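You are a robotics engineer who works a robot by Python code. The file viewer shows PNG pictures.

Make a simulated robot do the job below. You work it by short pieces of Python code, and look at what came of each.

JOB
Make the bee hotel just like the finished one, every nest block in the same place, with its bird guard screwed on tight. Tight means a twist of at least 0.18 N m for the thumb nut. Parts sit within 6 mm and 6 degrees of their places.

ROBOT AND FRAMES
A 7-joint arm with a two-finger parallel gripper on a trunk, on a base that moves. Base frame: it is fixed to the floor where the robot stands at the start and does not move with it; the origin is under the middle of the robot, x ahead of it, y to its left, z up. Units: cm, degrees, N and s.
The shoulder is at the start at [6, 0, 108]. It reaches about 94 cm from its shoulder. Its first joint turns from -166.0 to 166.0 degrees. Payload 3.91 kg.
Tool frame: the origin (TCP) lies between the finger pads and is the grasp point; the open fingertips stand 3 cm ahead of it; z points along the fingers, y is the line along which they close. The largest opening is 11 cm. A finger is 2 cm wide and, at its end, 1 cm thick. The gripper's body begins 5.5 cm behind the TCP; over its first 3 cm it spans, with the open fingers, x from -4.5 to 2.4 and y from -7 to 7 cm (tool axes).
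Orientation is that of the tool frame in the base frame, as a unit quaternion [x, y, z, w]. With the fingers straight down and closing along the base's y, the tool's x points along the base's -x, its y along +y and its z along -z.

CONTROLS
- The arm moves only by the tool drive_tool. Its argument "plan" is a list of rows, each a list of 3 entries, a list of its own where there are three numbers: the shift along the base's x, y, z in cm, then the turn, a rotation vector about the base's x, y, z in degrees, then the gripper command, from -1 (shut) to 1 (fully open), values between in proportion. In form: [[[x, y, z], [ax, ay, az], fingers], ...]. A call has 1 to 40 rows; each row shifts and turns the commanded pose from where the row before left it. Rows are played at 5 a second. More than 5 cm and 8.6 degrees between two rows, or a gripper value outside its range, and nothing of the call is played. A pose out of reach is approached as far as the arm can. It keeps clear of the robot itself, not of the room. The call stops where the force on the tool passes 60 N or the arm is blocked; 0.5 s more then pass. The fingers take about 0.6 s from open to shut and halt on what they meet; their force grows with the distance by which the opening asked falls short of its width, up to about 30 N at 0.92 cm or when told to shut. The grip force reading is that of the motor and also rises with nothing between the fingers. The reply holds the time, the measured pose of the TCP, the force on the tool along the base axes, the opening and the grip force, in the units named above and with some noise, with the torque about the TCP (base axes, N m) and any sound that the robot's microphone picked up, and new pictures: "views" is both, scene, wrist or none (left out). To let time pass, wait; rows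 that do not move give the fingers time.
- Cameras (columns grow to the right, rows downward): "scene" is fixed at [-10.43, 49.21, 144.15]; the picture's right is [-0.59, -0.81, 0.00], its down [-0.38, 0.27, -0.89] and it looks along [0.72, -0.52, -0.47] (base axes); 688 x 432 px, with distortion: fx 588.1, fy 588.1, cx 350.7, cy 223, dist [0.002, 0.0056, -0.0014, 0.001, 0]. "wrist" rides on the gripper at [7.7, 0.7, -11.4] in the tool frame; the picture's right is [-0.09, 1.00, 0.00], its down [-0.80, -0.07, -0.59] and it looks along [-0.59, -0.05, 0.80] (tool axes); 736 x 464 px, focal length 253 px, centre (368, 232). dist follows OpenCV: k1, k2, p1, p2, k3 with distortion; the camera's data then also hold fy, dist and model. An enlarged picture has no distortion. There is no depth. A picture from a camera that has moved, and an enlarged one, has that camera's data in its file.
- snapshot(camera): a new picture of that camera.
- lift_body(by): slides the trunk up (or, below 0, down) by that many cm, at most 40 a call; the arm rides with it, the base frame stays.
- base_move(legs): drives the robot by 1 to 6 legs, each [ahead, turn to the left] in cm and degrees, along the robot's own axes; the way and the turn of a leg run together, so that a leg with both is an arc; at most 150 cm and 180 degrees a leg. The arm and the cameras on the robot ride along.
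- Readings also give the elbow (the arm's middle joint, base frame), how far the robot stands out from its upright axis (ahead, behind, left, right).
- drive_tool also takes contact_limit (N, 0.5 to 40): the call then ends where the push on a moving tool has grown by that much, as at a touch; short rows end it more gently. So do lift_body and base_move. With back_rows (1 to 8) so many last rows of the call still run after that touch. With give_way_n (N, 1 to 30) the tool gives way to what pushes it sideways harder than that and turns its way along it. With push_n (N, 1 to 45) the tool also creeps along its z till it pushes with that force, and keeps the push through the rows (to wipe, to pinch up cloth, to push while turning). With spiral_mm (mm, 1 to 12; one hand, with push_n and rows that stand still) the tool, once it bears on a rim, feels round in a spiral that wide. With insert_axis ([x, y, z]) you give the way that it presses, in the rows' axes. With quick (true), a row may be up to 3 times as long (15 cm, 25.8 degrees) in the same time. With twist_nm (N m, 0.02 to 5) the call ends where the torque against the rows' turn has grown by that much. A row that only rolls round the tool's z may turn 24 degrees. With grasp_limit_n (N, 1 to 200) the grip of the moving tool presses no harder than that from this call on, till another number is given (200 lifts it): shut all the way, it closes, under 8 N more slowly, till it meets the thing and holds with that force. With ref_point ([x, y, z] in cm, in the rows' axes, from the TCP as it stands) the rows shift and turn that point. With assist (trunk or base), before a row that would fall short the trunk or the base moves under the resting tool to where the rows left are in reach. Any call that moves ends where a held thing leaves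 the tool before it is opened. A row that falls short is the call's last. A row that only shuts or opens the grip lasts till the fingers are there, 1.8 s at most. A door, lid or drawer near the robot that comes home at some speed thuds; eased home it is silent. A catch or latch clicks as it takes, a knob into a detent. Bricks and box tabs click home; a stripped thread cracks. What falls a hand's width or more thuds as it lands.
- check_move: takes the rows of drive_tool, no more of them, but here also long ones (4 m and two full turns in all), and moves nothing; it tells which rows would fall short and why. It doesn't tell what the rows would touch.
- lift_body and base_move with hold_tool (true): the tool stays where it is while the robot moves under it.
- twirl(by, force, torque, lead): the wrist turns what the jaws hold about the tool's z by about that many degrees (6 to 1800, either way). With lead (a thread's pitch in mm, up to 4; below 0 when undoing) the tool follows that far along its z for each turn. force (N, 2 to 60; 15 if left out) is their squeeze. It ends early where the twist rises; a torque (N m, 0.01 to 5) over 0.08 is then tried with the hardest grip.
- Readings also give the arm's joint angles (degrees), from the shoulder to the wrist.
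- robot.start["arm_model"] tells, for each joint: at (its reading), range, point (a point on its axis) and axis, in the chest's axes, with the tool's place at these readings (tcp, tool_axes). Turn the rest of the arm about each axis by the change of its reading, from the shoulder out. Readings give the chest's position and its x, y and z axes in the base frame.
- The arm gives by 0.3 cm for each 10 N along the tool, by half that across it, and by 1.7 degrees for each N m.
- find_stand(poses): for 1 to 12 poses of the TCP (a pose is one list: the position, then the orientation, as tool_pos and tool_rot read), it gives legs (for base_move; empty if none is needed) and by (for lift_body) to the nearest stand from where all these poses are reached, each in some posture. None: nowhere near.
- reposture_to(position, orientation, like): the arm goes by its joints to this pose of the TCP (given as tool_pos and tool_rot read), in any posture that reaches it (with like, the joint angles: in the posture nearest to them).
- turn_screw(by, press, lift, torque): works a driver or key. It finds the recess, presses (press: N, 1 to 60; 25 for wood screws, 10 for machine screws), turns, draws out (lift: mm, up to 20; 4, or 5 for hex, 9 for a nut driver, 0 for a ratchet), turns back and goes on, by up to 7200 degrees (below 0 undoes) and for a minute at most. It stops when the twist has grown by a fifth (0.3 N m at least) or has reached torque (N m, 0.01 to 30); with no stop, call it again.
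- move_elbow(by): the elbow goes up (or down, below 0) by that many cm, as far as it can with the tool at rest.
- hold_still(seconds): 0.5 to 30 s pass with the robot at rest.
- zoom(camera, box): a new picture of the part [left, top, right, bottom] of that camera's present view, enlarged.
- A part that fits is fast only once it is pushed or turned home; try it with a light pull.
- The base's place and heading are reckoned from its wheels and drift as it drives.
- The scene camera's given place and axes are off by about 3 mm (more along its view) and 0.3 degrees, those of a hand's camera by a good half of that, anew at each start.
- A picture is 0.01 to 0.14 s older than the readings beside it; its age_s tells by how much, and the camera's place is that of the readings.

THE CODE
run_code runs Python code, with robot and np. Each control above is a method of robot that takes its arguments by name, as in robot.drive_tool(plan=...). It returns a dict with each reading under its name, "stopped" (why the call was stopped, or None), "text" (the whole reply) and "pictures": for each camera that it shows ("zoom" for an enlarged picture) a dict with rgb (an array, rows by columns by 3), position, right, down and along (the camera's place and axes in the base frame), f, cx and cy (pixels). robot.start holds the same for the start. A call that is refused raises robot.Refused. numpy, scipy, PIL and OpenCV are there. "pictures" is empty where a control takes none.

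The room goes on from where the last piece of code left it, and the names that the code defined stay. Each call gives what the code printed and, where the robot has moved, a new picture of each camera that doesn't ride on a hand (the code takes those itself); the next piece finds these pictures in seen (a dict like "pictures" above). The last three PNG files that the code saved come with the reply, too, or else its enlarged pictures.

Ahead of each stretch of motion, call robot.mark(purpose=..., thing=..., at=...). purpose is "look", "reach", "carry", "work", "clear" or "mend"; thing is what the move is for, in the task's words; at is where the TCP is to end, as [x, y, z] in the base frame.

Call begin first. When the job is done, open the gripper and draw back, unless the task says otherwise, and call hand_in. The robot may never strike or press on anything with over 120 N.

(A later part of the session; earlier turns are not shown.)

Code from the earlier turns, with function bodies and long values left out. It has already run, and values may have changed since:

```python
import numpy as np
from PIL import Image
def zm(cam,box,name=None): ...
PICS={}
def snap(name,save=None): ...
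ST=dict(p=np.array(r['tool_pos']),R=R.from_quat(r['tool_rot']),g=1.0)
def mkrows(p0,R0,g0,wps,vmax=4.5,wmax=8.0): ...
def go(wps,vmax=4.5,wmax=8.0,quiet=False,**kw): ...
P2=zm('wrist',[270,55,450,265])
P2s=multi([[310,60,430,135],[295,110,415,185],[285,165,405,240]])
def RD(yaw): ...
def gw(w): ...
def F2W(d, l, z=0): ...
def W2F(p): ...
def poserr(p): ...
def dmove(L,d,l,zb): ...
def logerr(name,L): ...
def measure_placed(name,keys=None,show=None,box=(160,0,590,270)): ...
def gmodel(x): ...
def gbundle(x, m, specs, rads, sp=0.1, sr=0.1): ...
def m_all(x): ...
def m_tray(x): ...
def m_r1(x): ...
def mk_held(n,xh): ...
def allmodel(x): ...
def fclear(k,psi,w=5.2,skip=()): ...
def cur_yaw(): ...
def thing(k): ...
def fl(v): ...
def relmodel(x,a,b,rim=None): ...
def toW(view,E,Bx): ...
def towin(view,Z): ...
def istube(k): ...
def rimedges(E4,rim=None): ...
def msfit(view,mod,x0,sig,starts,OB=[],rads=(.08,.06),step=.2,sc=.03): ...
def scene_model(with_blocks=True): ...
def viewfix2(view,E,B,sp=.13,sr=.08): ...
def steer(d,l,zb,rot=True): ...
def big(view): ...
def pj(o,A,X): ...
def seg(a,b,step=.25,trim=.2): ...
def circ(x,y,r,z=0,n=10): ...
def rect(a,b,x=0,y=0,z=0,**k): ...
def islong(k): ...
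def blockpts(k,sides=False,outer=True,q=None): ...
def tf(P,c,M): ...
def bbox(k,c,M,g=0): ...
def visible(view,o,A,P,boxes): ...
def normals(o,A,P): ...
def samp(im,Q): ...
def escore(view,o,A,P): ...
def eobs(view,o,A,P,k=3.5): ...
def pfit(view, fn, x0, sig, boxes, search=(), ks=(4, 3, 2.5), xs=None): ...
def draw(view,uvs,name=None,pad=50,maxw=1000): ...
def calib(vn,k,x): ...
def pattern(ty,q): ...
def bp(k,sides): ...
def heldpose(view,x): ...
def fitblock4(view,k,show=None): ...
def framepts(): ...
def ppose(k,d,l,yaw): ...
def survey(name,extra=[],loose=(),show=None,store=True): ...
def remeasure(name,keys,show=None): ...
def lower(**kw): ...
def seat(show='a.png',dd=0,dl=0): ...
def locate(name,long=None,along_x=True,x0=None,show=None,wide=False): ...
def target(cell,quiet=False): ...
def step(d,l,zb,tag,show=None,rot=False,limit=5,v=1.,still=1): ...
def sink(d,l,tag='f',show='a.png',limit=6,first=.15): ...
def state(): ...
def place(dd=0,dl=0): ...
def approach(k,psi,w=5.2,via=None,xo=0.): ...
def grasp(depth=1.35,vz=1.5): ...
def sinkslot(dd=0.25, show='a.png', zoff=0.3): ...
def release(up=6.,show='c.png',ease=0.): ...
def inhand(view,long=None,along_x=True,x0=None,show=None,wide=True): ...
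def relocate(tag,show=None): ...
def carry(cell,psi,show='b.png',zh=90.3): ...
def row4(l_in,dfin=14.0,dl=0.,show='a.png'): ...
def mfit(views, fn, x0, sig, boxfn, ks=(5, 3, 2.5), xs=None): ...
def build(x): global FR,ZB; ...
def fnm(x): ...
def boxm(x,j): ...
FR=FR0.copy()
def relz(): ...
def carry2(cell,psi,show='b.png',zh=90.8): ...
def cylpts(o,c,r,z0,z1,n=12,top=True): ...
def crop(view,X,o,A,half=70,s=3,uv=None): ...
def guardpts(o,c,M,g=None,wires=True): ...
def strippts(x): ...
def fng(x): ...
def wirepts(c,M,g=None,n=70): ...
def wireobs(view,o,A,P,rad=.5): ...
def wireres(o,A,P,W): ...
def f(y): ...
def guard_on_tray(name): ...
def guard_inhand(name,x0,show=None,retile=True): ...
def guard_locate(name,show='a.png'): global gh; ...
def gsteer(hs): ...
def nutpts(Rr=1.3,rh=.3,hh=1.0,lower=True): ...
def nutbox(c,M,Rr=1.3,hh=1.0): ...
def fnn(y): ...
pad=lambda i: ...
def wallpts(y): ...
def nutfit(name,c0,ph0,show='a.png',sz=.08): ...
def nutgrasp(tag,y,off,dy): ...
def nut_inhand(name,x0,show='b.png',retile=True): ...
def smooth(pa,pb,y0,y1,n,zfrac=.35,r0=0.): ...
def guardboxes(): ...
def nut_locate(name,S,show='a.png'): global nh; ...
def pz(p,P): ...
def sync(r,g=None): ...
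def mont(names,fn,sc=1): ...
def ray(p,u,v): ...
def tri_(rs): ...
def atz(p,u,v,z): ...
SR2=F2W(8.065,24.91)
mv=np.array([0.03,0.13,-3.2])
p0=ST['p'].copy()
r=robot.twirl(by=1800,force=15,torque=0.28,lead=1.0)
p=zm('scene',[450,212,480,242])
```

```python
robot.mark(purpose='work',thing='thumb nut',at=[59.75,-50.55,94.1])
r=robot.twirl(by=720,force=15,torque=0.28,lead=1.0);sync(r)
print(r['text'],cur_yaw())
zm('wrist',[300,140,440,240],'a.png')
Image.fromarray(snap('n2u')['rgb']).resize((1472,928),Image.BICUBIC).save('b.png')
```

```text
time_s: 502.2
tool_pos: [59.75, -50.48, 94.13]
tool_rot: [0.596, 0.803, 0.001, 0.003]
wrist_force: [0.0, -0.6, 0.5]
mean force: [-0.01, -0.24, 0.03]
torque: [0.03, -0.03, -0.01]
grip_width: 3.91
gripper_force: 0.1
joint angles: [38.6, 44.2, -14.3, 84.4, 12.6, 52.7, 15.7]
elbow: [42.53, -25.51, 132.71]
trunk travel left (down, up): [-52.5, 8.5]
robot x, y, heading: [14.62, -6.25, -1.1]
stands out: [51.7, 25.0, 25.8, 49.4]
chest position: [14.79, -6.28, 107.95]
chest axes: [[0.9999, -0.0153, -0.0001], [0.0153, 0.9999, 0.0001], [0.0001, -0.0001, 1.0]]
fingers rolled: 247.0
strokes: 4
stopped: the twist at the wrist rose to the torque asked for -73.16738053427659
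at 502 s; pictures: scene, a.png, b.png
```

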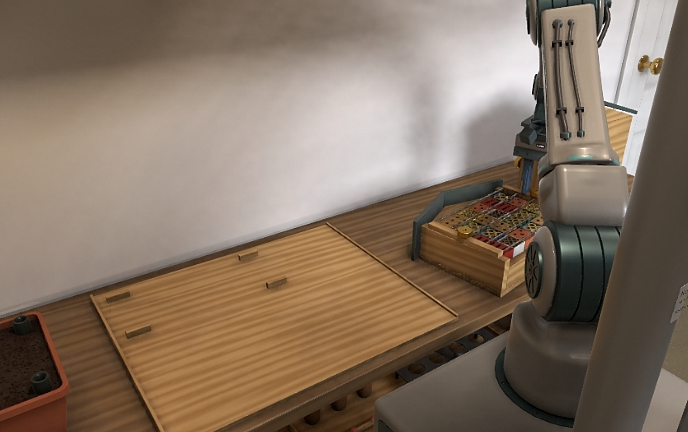

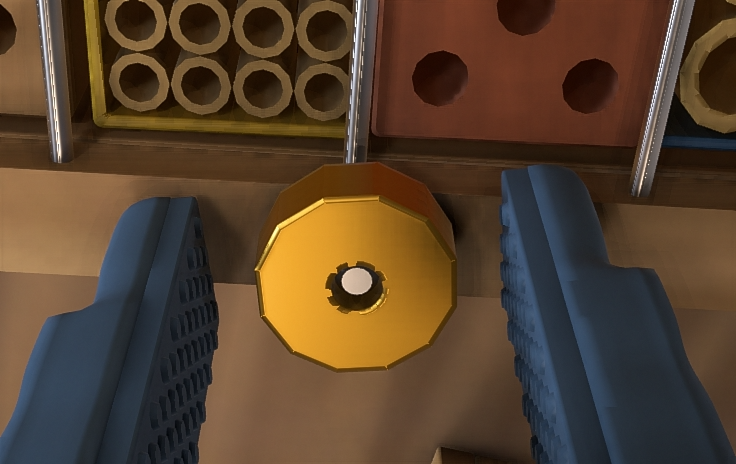

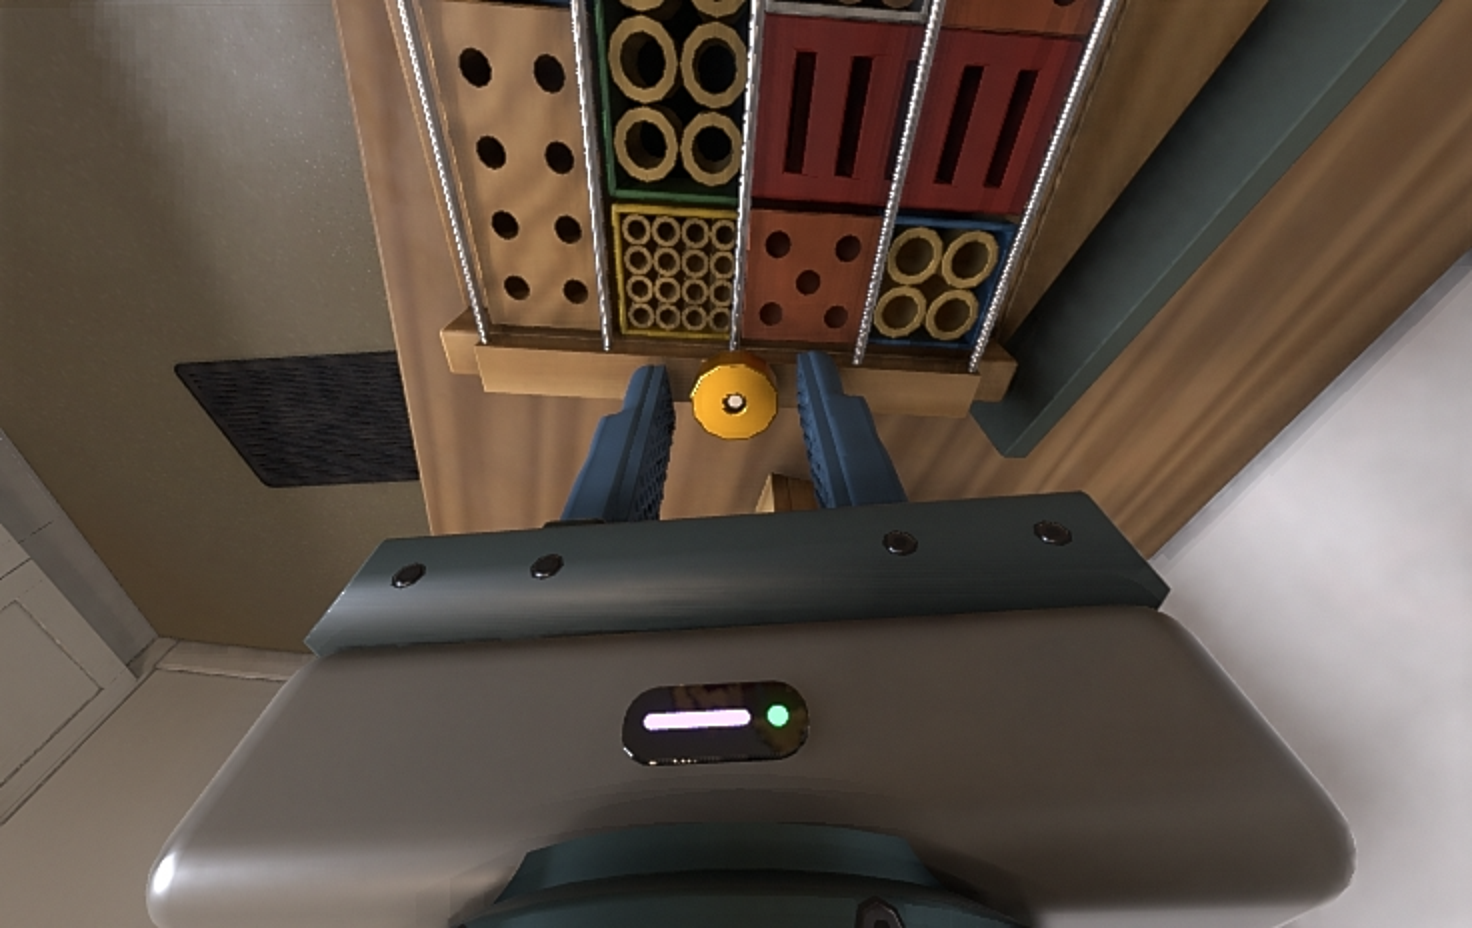

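```python
tgt=np.array([55.,-35.,113.])
robot.mark(purpose='clear',thing='bee hotel',at=list(map(float,tgt)))
p0=ST['p'].copy();y0=cur_yaw();pa=p0+[0,0,3.5]
wps=[(p0+[0,0,1.2],RD(y0),gw(4.4),2),(pa,RD(y0),gw(5.5),2.5)]
n=8
for i in range(1,n+1):
    t=i/n;s=t*t*(3-2*t);u=1-(1-t)**1.6
    wps.append((np.r_[pa[:2]+(tgt[:2]-pa[:2])*s,pa[2]+(tgt[2]-pa[2])*u],RD(y0+(FR[2]-90-y0)*s),gw(5.5+5.5*min(1,t*1.5)),4.9))
wps.append((tgt,None))
rows=mkrows(ST['p'],ST['R'],ST['g'],wps);ck=robot.check_move(plan=rows)['text'];print(len(rows),ck)
assert 'every row' in ck
r=go(wps);print(r['text'])
Image.fromarray(snap('fin')['rgb']).resize((1472,928),Image.BICUBIC).save('a.png')
zm('wrist',[200,0,560,260],'b.png')
zm('scene',[400,80,660,310],'c.png');
print([k for k in PICS][:30])
```

```text
11 every row is in reach
t 504.9 stop None pos [54.99, -35.01, 113.06] err [-0.01 -0.01  0.06] rerr [-0.186  0.311 -0.004] F [-0.1, -0.1, -0.1] w 11.04 0.1 J [23.0, 12.1, -18.7, 102.9, 3.8, 65.8, 37.8]
time_s: 504.9
tool_pos: [54.99, -35.01, 113.06]
tool_rot: [0.653, 0.758, -0.003, -0.001]
wrist_force: [-0.1, -0.1, -0.1]
torque: [-0.02, 0.02, 0.0]
grip_width: 11.04
gripper_force: 0.1
joint angles: [23.0, 12.1, -18.7, 102.9, 3.8, 65.8, 37.8]
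elbow: [30.64, -11.85, 144.42]
joints allow a turn about the tool's z of: [140.0, -220.0]
trunk travel left (down, up): [-52.5, 8.5]
robot x, y, heading: [14.62, -6.25, -1.1]
stands out: [47.8, 25.0, 25.8, 33.7]
chest position: [14.81, -6.28, 107.95]
chest axes: [[0.9999, -0.0152, -0.0002], [0.0152, 0.9999, 0.0], [0.0002, 0.0, 1.0]]
['p1', 'p2', 'p3', 'A', 'B', 'h_woodR', 'g', 'g_woodR', 'c1', 'h2', 'g2', 'g3', 'c2', 'c3', 'r1', 'h_yellowF', 'g_yellowF', 'c_yellowF', 'd_yellowF', 's_yellowF', 'r_yellowF', 'h_orangeL', 'g_orangeL', 'c_orangeL', 'd_orangeL', 's_orangeL', 'r_orangeL', 'h_greenR', 'g_greenR', 'c_greenR']
at 505 s; pictures: scene, a.png, b.png, c.png
```

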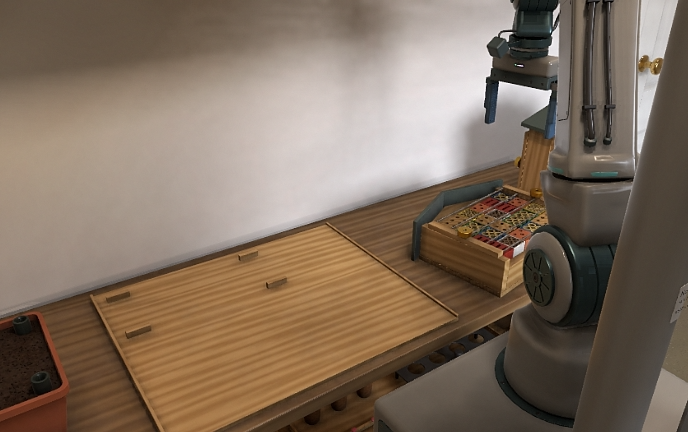

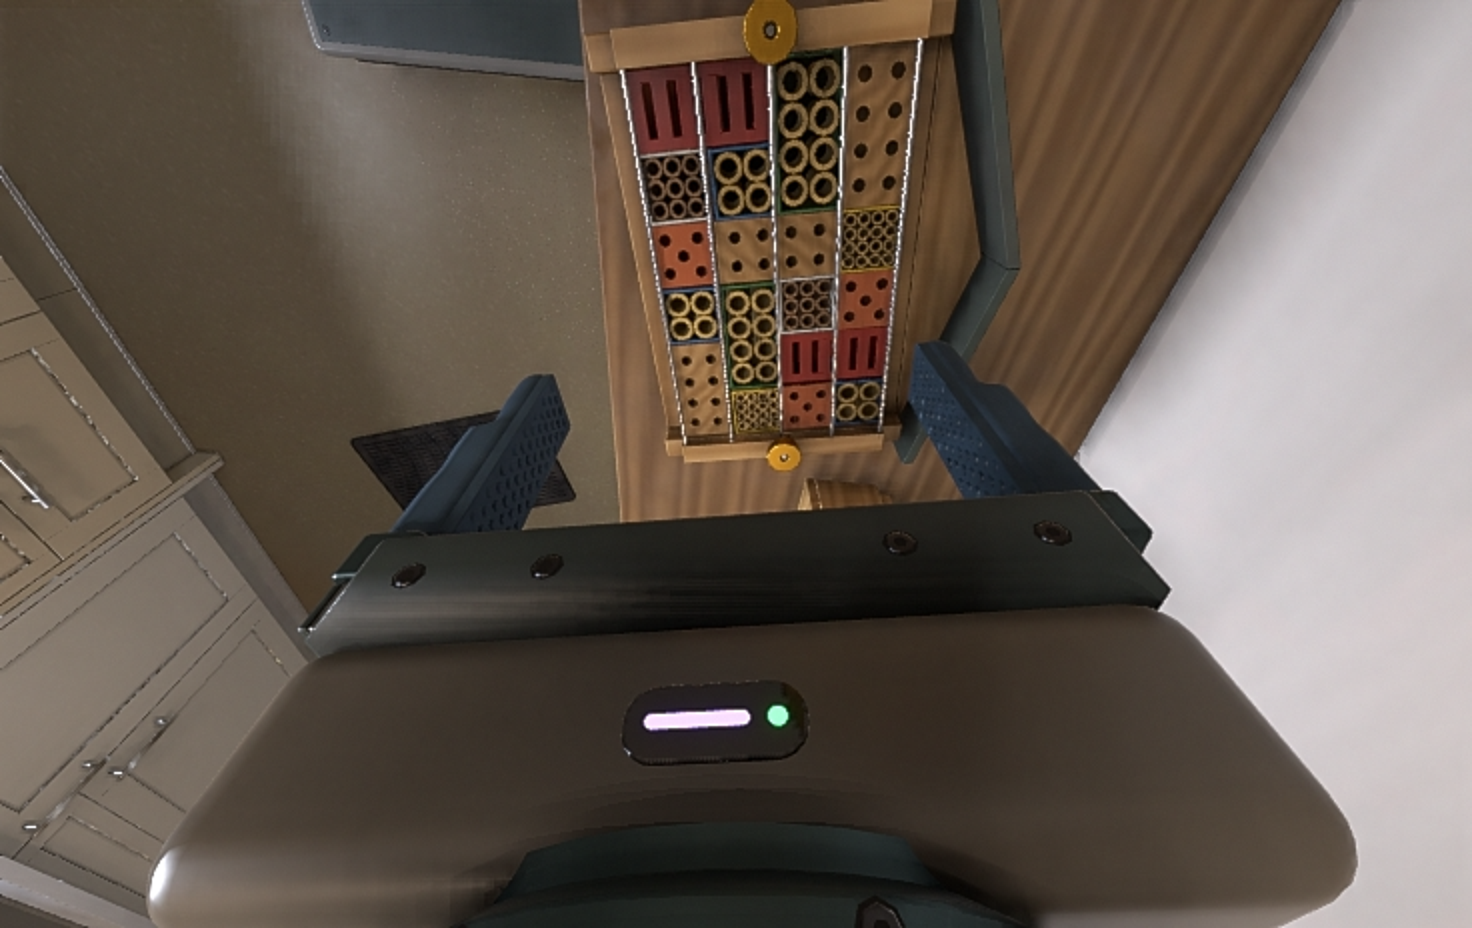

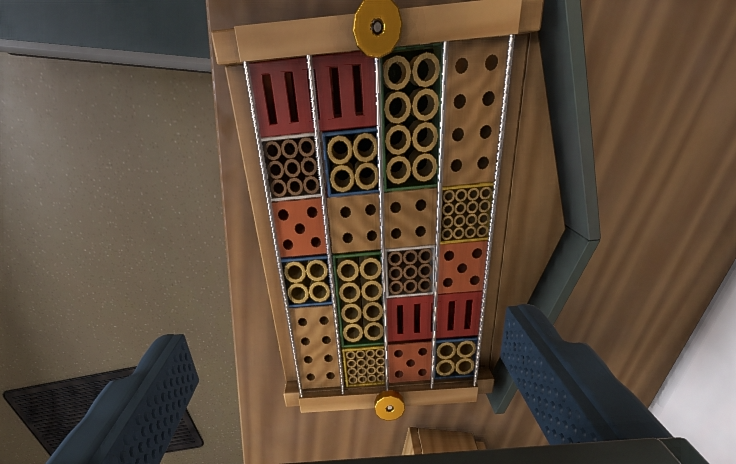

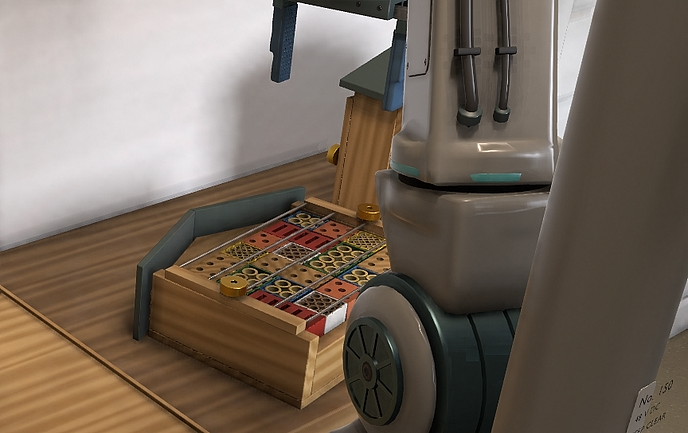

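```python
W=Image.new('RGB',(1472,928))
for i,k in enumerate(['p1','p2','p3']):
    W.paste(Image.fromarray(PICS[k]['rgb']),(736*(i%2),464*(i//2)));print(k,np.round(PICS[k]['position'],1),np.round(PICS[k]['along'],2),np.round(PICS[k]['down'],2))
W.save('a.png')
import cv2
p=zm('wrist',[200,0,560,260])
ls=np.arange(-4,28,.03);ds=np.arange(23,-3,-.03)
o0=F2W(0,0,89.67);ed=F2W(1,0,89.67)-o0;el=F2W(0,1,89.67)-o0
P=o0+ds[:,None,None]*ed+ls[None,:,None]*el
uv=pz(p,P.reshape(-1,3)).reshape(len(ds),len(ls),2).astype('f4')
Image.fromarray(cv2.remap(p['rgb'],uv[...,0],uv[...,1],cv2.INTER_CUBIC)).save('b.png')
import glob;print(sorted(glob.glob('*.png'))[:40])
```

```text
p1 [ 44.6 -22.6 127.9] [ 0.59 -0.06 -0.8 ] [ 0.8  -0.08  0.6 ]
p2 [ 83.6 -49.2 117.2] [-0.52 -0.46 -0.72] [-0.42  0.87 -0.26]
p3 [ 58.8 -49.7 115.6] [-0.03  0.59 -0.8 ] [-0.05  0.8   0.6 ]
['a.png', 'b.png', 'c.png', 'w0.png', 'z1.png', 'z2.png']
at 505 s; pictures: a.png, b.png
```

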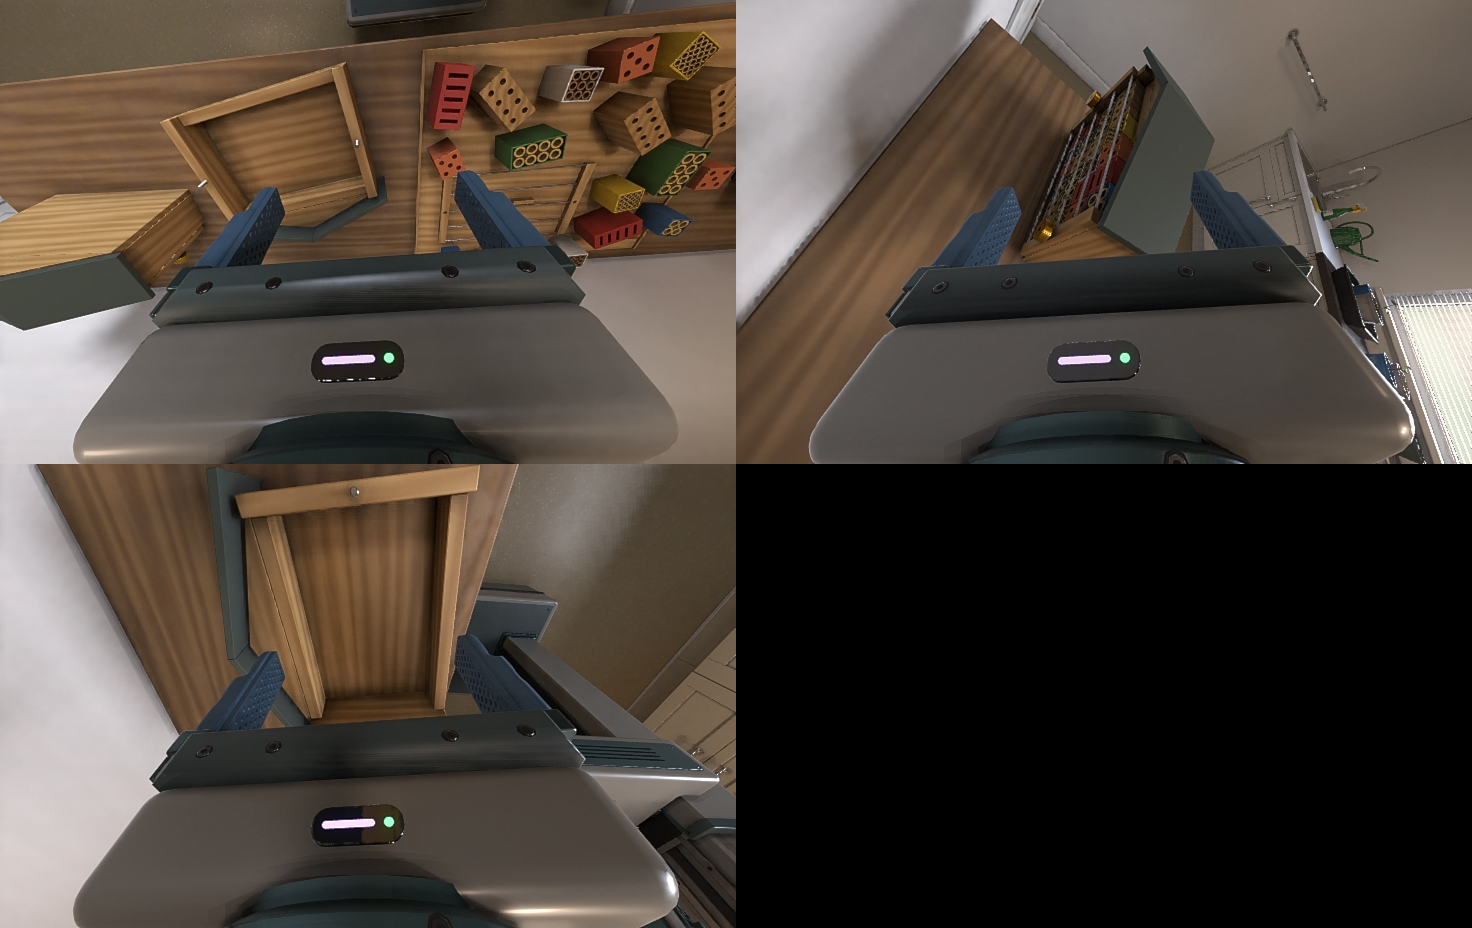

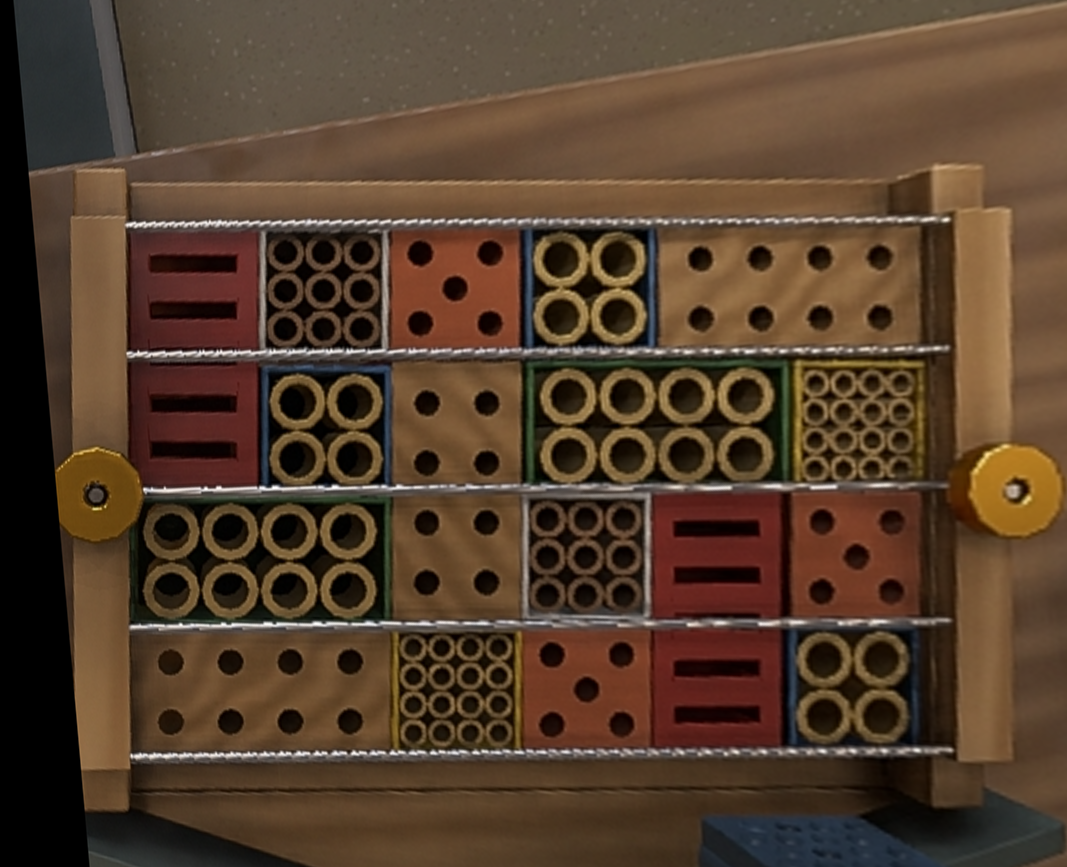

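```python
def isp(v): return isinstance(v,dict) and 'rgb' in v and 'position' in v
found=[]
for k,v in list(globals().items()):
    if isp(v): found.append((k,v))
    elif isinstance(v,(list,tuple)) and v and all(isp(x) for x in v): found+= [(f'{k}[{i}]',x) for i,x in enumerate(v)]
    elif isinstance(v,dict) and k not in('VIEWS','PICS'):
        for kk,x in v.items():
            if isp(x): found.append((f'{k}.{kk}',x))
            elif isinstance(x,(list,tuple)) and x and all(isp(y) for y in x): found+=[(f'{k}.{kk}[{i}]',y) for i,y in enumerate(x)]
near=[(k,v) for k,v in found if v['position'][0]>78 and v['position'][1]<-40]
for k,v in near: print(k,np.round(v['position'],1),v['f'])
print(len(found))
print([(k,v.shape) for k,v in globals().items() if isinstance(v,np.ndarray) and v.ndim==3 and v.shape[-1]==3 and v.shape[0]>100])
```

```text
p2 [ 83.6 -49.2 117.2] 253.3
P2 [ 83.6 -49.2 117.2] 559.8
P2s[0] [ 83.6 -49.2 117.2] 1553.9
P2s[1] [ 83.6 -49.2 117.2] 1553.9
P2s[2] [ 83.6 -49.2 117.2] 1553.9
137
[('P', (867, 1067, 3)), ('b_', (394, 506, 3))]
at 505 s; pictures: none, as the robot has not moved
```

```python
q=PICS['p2']
A=tri_([ray(q,1046-736,233),ray(pz_s:=zm('scene',[400,80,660,310]),333,154)]);print('near nut',A)
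nA=A[0]
o,d=ray(q,1094-736,99);nB=o+d*(nA[2]-o[2])/d[2];print(nB,np.linalg.norm(nB-nA))
ex=(nA-nB);ex[2]=0;ex/=np.linalg.norm(ex);nrm=np.cross(ex,[0,0,1.]);print(ex,nrm)
mid=(nA+nB)/2-nrm*2.3
us=np.arange(-16,16,.035);vs=np.arange(11,-11,-.035)
PP=mid+us[None,:,None]*ex+vs[:,None,None]*np.array([0,0,1.])
out=np.zeros((len(vs),len(us),3),'u1')
for pic in [P2]+list(P2s):
    uv=pz(pic,PP.reshape(-1,3)).reshape(len(vs),len(us),2).astype('f4');h,w=pic['rgb'].shape[:2]
    m=(uv[...,0]>1)&(uv[...,0]<w-2)&(uv[...,1]>1)&(uv[...,1]<h-2)
    out[m]=cv2.remap(pic['rgb'],uv[...,0],uv[...,1],cv2.INTER_CUBIC)[m]
out=(255*(out/255.)**.65).astype('u1')
Image.fromarray(out).save('a.png')
Image.open('b.png').transpose(Image.FLIP_TOP_BOTTOM).save('c.png')
```

```text
near nut (array([ 73.319, -61.591,  91.158]), [0.29, 0.29])
[ 72.034 -88.322  91.158] 26.761351533739315
[0.048 0.999 0.   ] [ 0.999 -0.048  0.   ]
at 505 s; pictures: a.png, c.png
```

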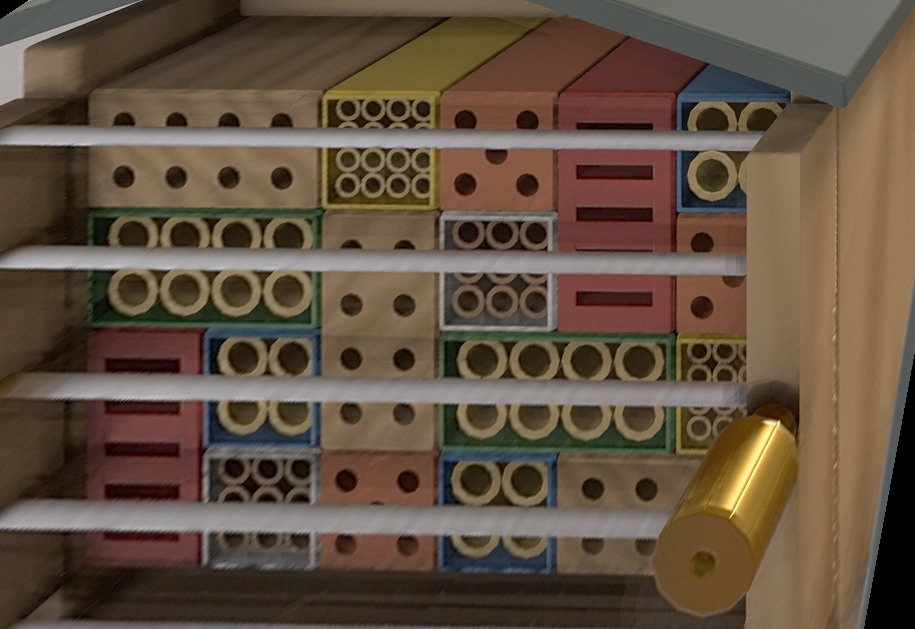

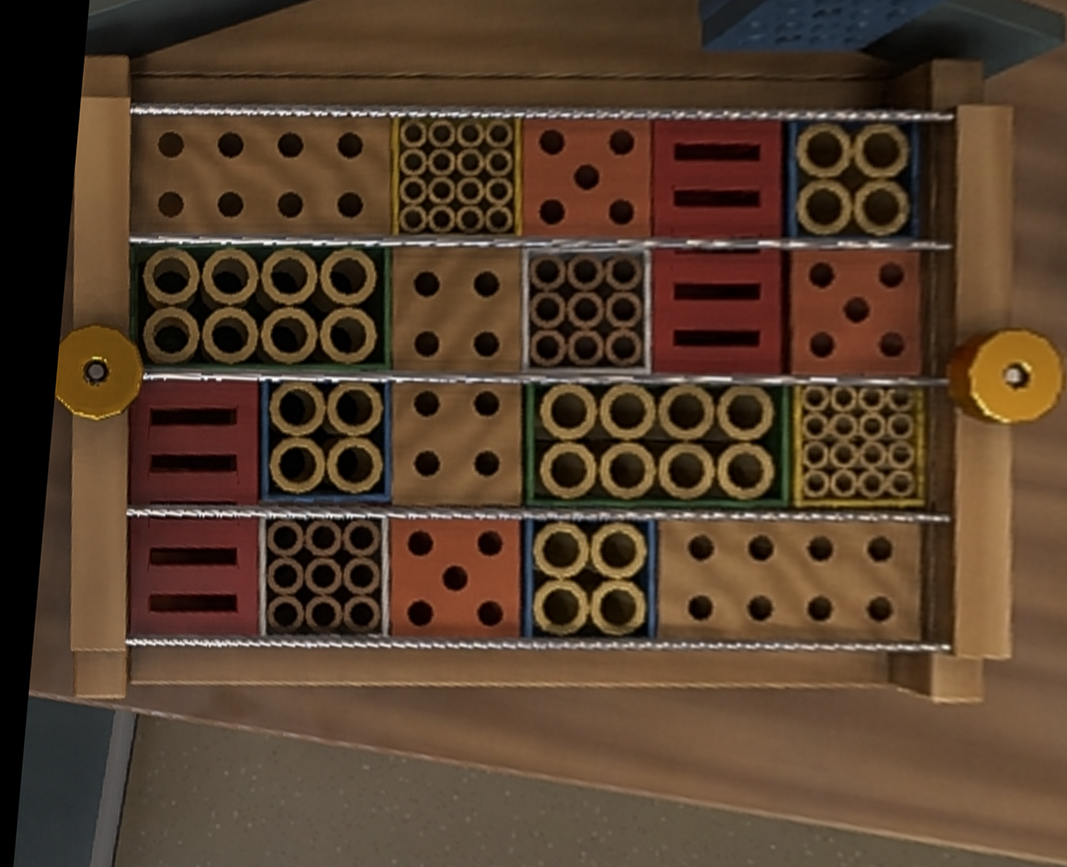

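Request:
hand_in()

```text
Handed in.
```

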